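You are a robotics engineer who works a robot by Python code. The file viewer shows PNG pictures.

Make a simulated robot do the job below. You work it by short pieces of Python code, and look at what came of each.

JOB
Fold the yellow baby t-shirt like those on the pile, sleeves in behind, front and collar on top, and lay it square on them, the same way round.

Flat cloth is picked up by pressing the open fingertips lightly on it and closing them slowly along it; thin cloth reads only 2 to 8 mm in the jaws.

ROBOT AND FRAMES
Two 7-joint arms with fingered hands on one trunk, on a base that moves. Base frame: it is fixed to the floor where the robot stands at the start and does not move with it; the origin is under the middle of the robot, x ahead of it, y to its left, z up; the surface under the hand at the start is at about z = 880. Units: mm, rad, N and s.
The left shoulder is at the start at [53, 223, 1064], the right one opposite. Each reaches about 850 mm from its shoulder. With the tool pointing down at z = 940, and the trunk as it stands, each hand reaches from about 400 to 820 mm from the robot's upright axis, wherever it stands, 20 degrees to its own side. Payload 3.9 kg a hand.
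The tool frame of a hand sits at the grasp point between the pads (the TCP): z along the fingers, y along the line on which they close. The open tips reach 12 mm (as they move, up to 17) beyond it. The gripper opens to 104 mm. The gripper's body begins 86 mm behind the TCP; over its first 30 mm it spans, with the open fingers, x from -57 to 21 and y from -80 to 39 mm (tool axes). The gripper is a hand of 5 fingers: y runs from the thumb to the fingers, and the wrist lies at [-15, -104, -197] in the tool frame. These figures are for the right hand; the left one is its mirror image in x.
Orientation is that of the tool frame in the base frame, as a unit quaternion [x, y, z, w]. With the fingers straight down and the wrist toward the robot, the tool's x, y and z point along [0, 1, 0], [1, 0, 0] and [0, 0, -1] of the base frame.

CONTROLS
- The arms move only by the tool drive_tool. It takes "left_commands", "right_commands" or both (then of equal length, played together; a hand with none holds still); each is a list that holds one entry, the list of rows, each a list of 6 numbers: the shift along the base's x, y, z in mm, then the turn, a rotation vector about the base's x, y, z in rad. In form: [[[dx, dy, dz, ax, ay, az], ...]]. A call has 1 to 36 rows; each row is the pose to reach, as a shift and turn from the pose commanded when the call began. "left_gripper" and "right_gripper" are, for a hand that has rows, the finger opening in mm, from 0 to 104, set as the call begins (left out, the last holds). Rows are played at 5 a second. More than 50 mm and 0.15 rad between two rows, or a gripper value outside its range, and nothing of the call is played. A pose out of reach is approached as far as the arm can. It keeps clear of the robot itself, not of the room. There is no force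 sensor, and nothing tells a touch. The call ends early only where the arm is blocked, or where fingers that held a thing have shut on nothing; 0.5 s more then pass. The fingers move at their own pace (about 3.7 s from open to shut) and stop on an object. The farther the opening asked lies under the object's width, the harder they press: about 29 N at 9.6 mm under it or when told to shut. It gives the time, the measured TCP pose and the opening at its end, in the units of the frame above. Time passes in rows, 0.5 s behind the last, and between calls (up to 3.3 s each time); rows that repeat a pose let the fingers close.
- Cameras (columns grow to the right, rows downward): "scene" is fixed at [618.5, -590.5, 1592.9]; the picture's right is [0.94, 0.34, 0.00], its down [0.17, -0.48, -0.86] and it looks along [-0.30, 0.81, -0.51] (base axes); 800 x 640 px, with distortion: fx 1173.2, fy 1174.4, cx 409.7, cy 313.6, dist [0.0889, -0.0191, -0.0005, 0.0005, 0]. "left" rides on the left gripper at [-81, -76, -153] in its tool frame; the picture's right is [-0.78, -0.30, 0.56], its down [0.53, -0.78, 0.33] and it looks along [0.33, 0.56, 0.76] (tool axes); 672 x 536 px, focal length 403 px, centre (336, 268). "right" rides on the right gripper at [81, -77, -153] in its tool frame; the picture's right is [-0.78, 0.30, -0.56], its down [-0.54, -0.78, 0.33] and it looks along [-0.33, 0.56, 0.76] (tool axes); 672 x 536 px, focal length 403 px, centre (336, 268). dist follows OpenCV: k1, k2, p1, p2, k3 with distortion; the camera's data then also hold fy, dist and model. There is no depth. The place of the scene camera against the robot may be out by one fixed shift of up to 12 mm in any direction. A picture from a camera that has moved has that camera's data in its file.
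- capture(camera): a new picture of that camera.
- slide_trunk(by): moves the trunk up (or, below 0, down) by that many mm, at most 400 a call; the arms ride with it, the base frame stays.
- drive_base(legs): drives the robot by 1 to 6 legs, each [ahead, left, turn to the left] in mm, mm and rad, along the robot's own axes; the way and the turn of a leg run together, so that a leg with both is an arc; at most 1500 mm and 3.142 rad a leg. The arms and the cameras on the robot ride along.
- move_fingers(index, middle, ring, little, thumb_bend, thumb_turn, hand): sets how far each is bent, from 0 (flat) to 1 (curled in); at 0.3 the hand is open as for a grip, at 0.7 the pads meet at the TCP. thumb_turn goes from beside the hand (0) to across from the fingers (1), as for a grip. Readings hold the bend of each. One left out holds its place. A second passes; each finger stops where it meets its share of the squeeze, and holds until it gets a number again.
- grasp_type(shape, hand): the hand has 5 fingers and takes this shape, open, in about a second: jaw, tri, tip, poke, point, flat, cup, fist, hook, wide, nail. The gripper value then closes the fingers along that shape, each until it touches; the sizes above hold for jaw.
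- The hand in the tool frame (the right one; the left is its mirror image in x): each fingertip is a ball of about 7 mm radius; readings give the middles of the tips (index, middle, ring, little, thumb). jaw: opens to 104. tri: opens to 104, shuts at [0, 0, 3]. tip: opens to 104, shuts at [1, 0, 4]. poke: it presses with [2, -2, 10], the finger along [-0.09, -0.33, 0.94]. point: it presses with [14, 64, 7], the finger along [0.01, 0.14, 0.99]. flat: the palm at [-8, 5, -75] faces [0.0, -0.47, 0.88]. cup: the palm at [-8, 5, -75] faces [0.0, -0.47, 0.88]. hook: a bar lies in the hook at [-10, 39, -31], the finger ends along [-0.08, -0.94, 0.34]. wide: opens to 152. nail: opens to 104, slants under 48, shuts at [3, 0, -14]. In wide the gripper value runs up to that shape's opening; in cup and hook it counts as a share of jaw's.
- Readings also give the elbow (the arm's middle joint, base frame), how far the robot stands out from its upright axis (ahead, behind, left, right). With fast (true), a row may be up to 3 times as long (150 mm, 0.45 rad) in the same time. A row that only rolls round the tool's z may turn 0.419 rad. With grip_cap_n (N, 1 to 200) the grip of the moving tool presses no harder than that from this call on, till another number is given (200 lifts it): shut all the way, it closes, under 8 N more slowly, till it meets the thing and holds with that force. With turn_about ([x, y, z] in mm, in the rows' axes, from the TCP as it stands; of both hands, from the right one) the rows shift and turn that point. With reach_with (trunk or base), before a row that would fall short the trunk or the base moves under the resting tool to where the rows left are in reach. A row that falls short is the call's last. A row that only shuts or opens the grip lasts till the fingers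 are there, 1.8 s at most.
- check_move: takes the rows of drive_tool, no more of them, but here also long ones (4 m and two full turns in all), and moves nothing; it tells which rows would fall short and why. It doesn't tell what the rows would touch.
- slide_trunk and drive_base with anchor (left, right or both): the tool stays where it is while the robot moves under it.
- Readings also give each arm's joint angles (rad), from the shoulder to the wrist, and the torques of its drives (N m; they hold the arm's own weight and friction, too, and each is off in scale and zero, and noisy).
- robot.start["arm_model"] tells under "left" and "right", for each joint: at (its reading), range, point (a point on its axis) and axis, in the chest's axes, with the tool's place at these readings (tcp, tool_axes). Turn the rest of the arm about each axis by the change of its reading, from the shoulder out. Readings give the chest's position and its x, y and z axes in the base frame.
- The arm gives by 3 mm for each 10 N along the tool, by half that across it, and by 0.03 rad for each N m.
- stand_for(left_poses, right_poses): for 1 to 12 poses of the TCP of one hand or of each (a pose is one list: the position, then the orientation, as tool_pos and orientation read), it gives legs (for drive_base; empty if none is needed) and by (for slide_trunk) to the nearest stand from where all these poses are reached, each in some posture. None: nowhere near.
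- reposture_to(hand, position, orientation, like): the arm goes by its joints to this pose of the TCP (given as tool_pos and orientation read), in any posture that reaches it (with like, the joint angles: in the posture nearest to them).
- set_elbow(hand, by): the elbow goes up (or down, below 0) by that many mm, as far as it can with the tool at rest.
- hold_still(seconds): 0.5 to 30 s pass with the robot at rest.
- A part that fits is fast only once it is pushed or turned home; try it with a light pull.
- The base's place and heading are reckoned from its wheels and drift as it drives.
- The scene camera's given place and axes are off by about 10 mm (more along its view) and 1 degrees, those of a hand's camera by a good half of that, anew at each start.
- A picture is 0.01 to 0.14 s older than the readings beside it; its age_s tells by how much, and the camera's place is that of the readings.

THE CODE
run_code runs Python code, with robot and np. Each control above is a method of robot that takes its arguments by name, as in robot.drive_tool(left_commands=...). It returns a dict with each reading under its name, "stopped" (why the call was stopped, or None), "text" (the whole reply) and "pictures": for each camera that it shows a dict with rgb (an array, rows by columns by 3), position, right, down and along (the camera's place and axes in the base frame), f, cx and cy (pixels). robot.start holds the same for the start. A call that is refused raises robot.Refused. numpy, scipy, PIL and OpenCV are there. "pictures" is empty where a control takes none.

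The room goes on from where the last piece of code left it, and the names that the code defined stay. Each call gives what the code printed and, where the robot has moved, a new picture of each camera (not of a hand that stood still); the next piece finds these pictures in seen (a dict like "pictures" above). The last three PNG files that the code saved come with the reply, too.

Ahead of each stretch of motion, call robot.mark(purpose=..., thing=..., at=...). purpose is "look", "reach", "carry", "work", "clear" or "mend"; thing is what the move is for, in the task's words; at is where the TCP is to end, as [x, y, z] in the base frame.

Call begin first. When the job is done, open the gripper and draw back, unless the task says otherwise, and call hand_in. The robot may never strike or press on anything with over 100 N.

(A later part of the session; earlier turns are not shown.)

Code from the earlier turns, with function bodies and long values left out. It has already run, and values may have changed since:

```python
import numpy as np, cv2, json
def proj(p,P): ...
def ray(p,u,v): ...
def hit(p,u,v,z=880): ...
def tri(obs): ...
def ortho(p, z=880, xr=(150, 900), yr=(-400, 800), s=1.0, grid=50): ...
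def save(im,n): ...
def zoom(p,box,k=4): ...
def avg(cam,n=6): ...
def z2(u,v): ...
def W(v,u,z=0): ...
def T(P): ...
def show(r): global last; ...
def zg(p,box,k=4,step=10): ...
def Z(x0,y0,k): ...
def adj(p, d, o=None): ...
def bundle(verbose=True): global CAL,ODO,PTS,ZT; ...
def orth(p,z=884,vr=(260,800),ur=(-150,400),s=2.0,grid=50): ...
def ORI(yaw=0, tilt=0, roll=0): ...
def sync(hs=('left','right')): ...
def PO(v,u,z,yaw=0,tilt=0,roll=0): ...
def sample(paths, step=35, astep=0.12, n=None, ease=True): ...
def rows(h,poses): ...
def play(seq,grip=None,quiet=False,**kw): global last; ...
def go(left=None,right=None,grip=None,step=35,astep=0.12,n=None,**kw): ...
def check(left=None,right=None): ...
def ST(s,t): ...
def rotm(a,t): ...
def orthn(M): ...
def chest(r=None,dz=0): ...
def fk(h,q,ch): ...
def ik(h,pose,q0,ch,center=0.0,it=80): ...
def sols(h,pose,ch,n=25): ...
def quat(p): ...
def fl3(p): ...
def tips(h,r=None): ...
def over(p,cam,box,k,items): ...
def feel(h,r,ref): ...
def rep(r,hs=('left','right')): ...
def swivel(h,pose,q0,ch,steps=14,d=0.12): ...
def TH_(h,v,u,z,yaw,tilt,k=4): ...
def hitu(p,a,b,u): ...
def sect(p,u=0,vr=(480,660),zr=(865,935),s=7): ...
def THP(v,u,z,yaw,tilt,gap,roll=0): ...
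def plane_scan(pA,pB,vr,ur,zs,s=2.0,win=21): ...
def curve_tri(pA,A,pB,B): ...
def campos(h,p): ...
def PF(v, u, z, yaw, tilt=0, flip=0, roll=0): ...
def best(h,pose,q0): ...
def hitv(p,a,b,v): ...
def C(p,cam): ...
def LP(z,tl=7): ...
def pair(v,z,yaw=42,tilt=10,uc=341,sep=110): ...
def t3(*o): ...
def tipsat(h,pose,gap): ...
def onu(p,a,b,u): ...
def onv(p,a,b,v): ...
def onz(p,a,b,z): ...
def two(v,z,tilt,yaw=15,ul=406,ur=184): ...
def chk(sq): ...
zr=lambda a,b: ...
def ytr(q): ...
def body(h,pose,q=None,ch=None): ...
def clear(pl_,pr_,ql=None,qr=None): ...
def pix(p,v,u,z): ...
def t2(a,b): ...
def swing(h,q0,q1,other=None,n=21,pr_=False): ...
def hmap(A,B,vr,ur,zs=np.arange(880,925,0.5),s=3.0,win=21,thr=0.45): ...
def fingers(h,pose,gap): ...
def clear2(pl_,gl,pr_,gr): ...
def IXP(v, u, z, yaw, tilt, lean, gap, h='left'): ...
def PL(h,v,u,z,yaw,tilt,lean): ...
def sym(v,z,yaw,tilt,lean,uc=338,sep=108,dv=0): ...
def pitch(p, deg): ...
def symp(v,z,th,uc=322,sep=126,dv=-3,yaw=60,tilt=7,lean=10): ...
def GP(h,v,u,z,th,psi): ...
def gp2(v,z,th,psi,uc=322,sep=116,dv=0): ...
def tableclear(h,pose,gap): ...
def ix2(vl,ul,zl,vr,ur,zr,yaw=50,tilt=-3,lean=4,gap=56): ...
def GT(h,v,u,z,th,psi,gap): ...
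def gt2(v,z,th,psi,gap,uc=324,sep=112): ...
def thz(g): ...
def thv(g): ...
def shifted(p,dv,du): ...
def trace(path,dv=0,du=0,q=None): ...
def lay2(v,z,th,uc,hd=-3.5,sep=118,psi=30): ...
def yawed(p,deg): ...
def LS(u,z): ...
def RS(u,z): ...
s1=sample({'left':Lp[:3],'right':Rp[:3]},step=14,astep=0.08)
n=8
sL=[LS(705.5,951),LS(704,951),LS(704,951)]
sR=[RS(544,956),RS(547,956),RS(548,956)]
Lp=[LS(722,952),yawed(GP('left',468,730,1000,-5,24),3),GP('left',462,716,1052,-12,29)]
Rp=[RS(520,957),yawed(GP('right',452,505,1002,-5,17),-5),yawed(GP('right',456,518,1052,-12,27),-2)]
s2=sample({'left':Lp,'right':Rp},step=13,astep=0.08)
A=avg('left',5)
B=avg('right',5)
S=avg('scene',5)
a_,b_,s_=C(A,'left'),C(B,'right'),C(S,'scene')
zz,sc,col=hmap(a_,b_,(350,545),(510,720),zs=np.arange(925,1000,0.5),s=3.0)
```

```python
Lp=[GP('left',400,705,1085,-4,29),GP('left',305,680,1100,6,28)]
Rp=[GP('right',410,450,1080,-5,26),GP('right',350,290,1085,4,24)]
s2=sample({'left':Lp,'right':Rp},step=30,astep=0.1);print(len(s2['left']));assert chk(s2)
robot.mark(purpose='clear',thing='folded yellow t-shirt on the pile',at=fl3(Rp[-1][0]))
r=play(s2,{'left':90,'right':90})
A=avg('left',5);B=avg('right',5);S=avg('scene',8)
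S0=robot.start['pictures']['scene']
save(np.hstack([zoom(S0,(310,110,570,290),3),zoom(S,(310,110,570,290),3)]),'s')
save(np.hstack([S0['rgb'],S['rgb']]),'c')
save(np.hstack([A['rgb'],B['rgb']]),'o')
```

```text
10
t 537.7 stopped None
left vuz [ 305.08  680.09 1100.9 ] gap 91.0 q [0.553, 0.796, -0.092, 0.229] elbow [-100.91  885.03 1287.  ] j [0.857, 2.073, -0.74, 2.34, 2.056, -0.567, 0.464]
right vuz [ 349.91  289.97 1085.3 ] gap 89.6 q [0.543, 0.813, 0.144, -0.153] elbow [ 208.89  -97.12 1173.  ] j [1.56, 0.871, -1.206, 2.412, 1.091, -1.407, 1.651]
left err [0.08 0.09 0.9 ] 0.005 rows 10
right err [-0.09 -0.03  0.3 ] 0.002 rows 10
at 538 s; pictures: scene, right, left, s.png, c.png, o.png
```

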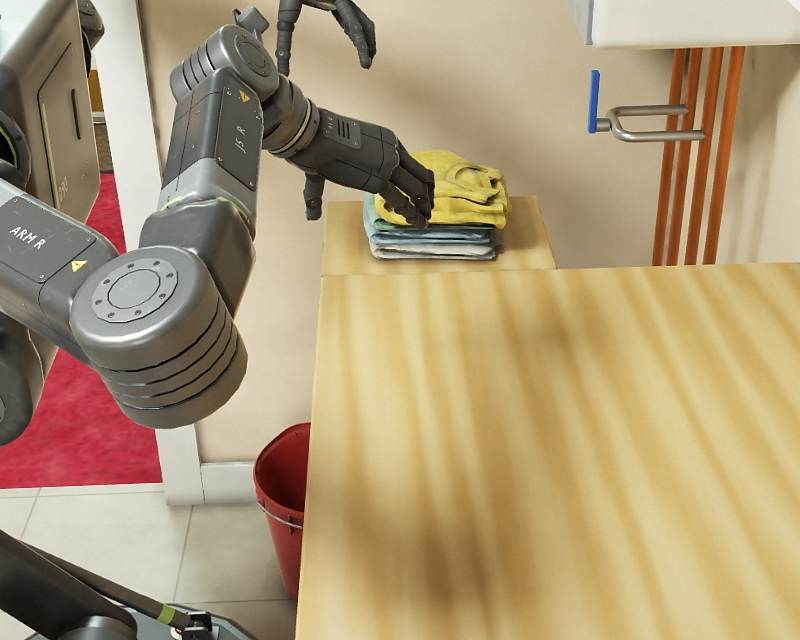

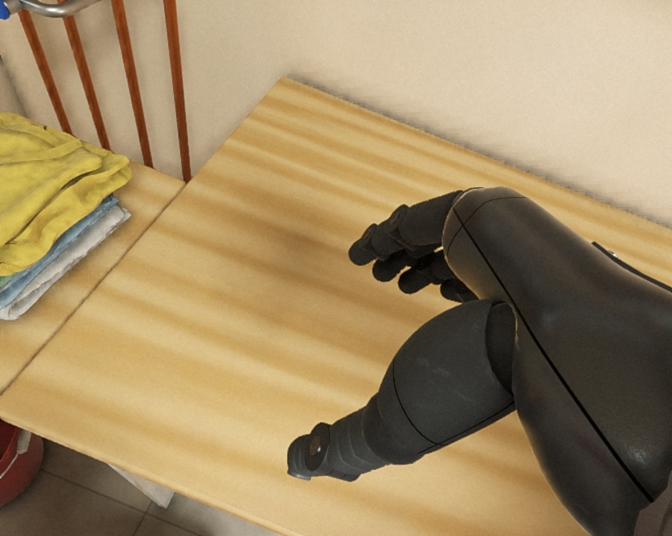

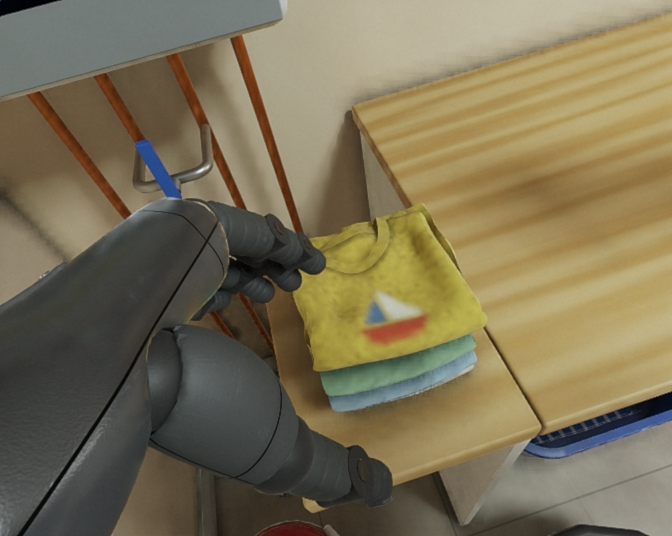

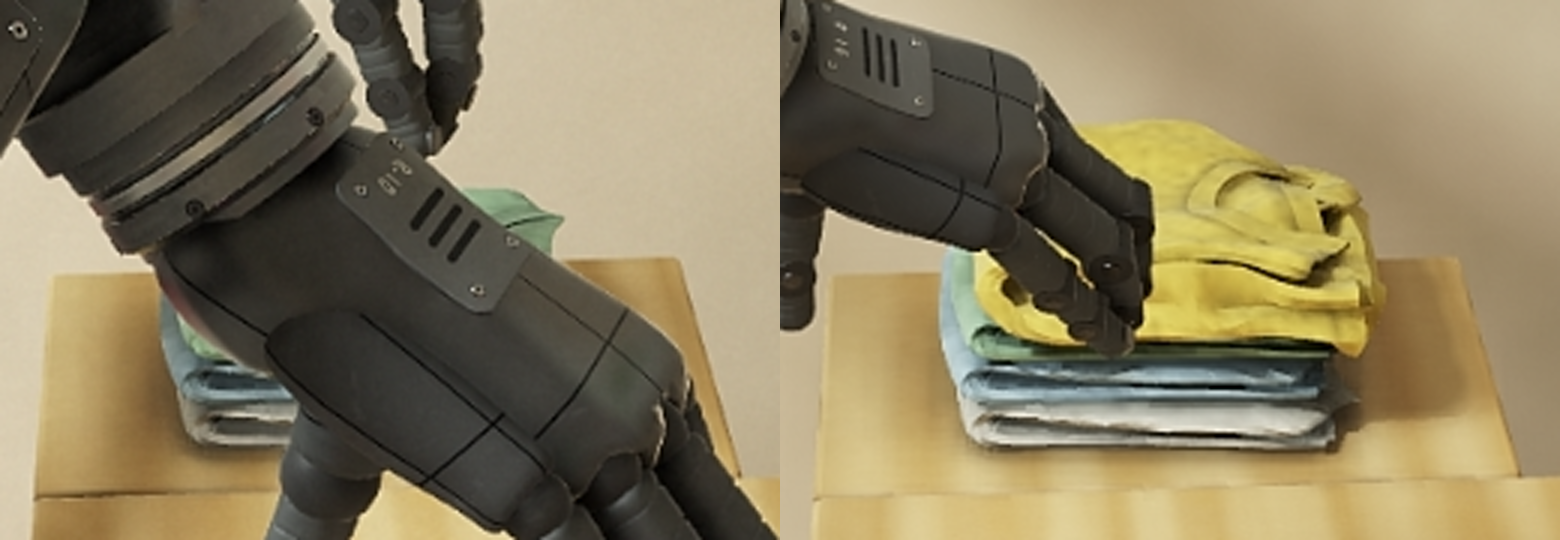

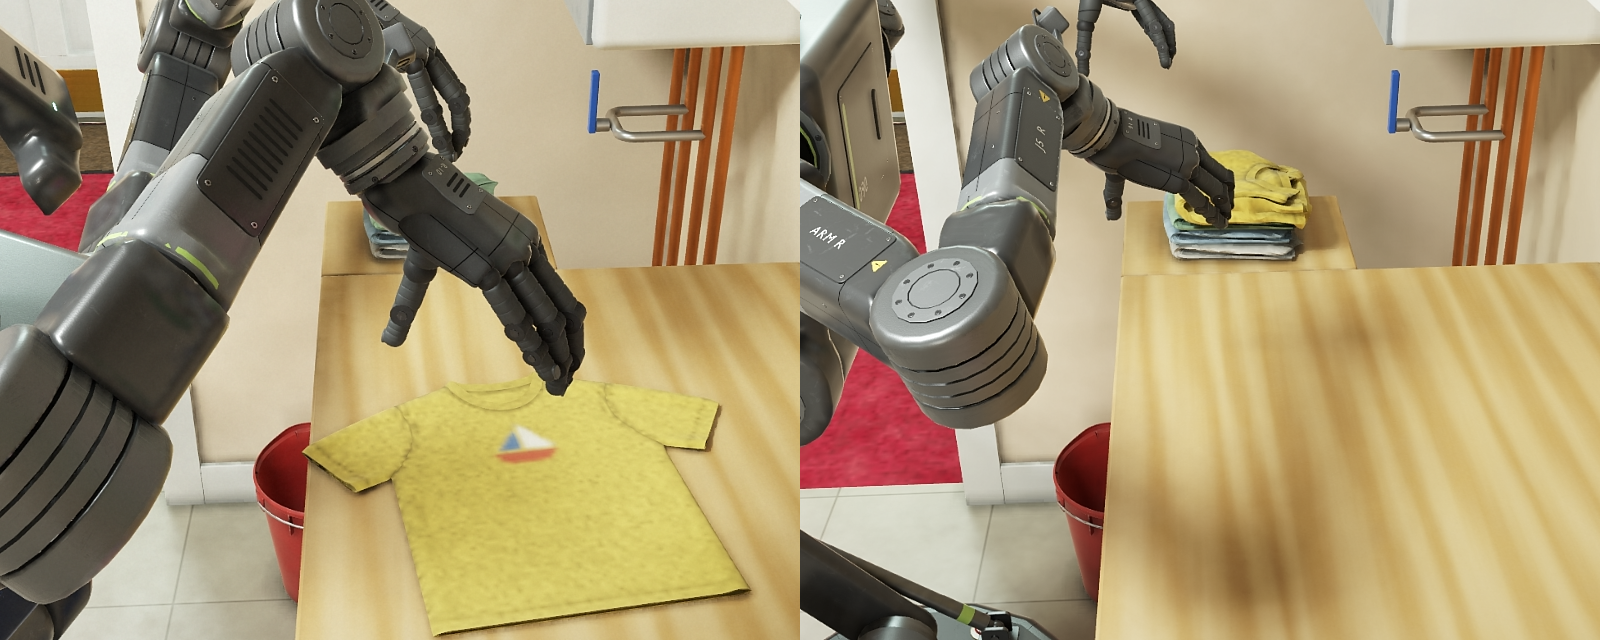

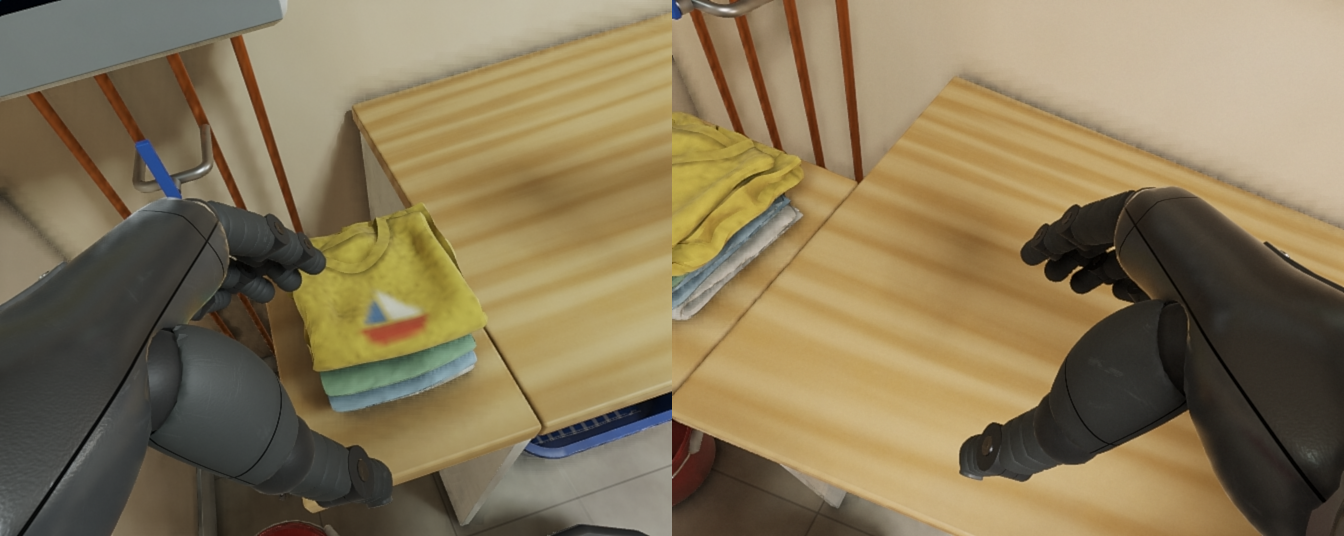

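Request:
hand_in()

```text
Handed in.
```

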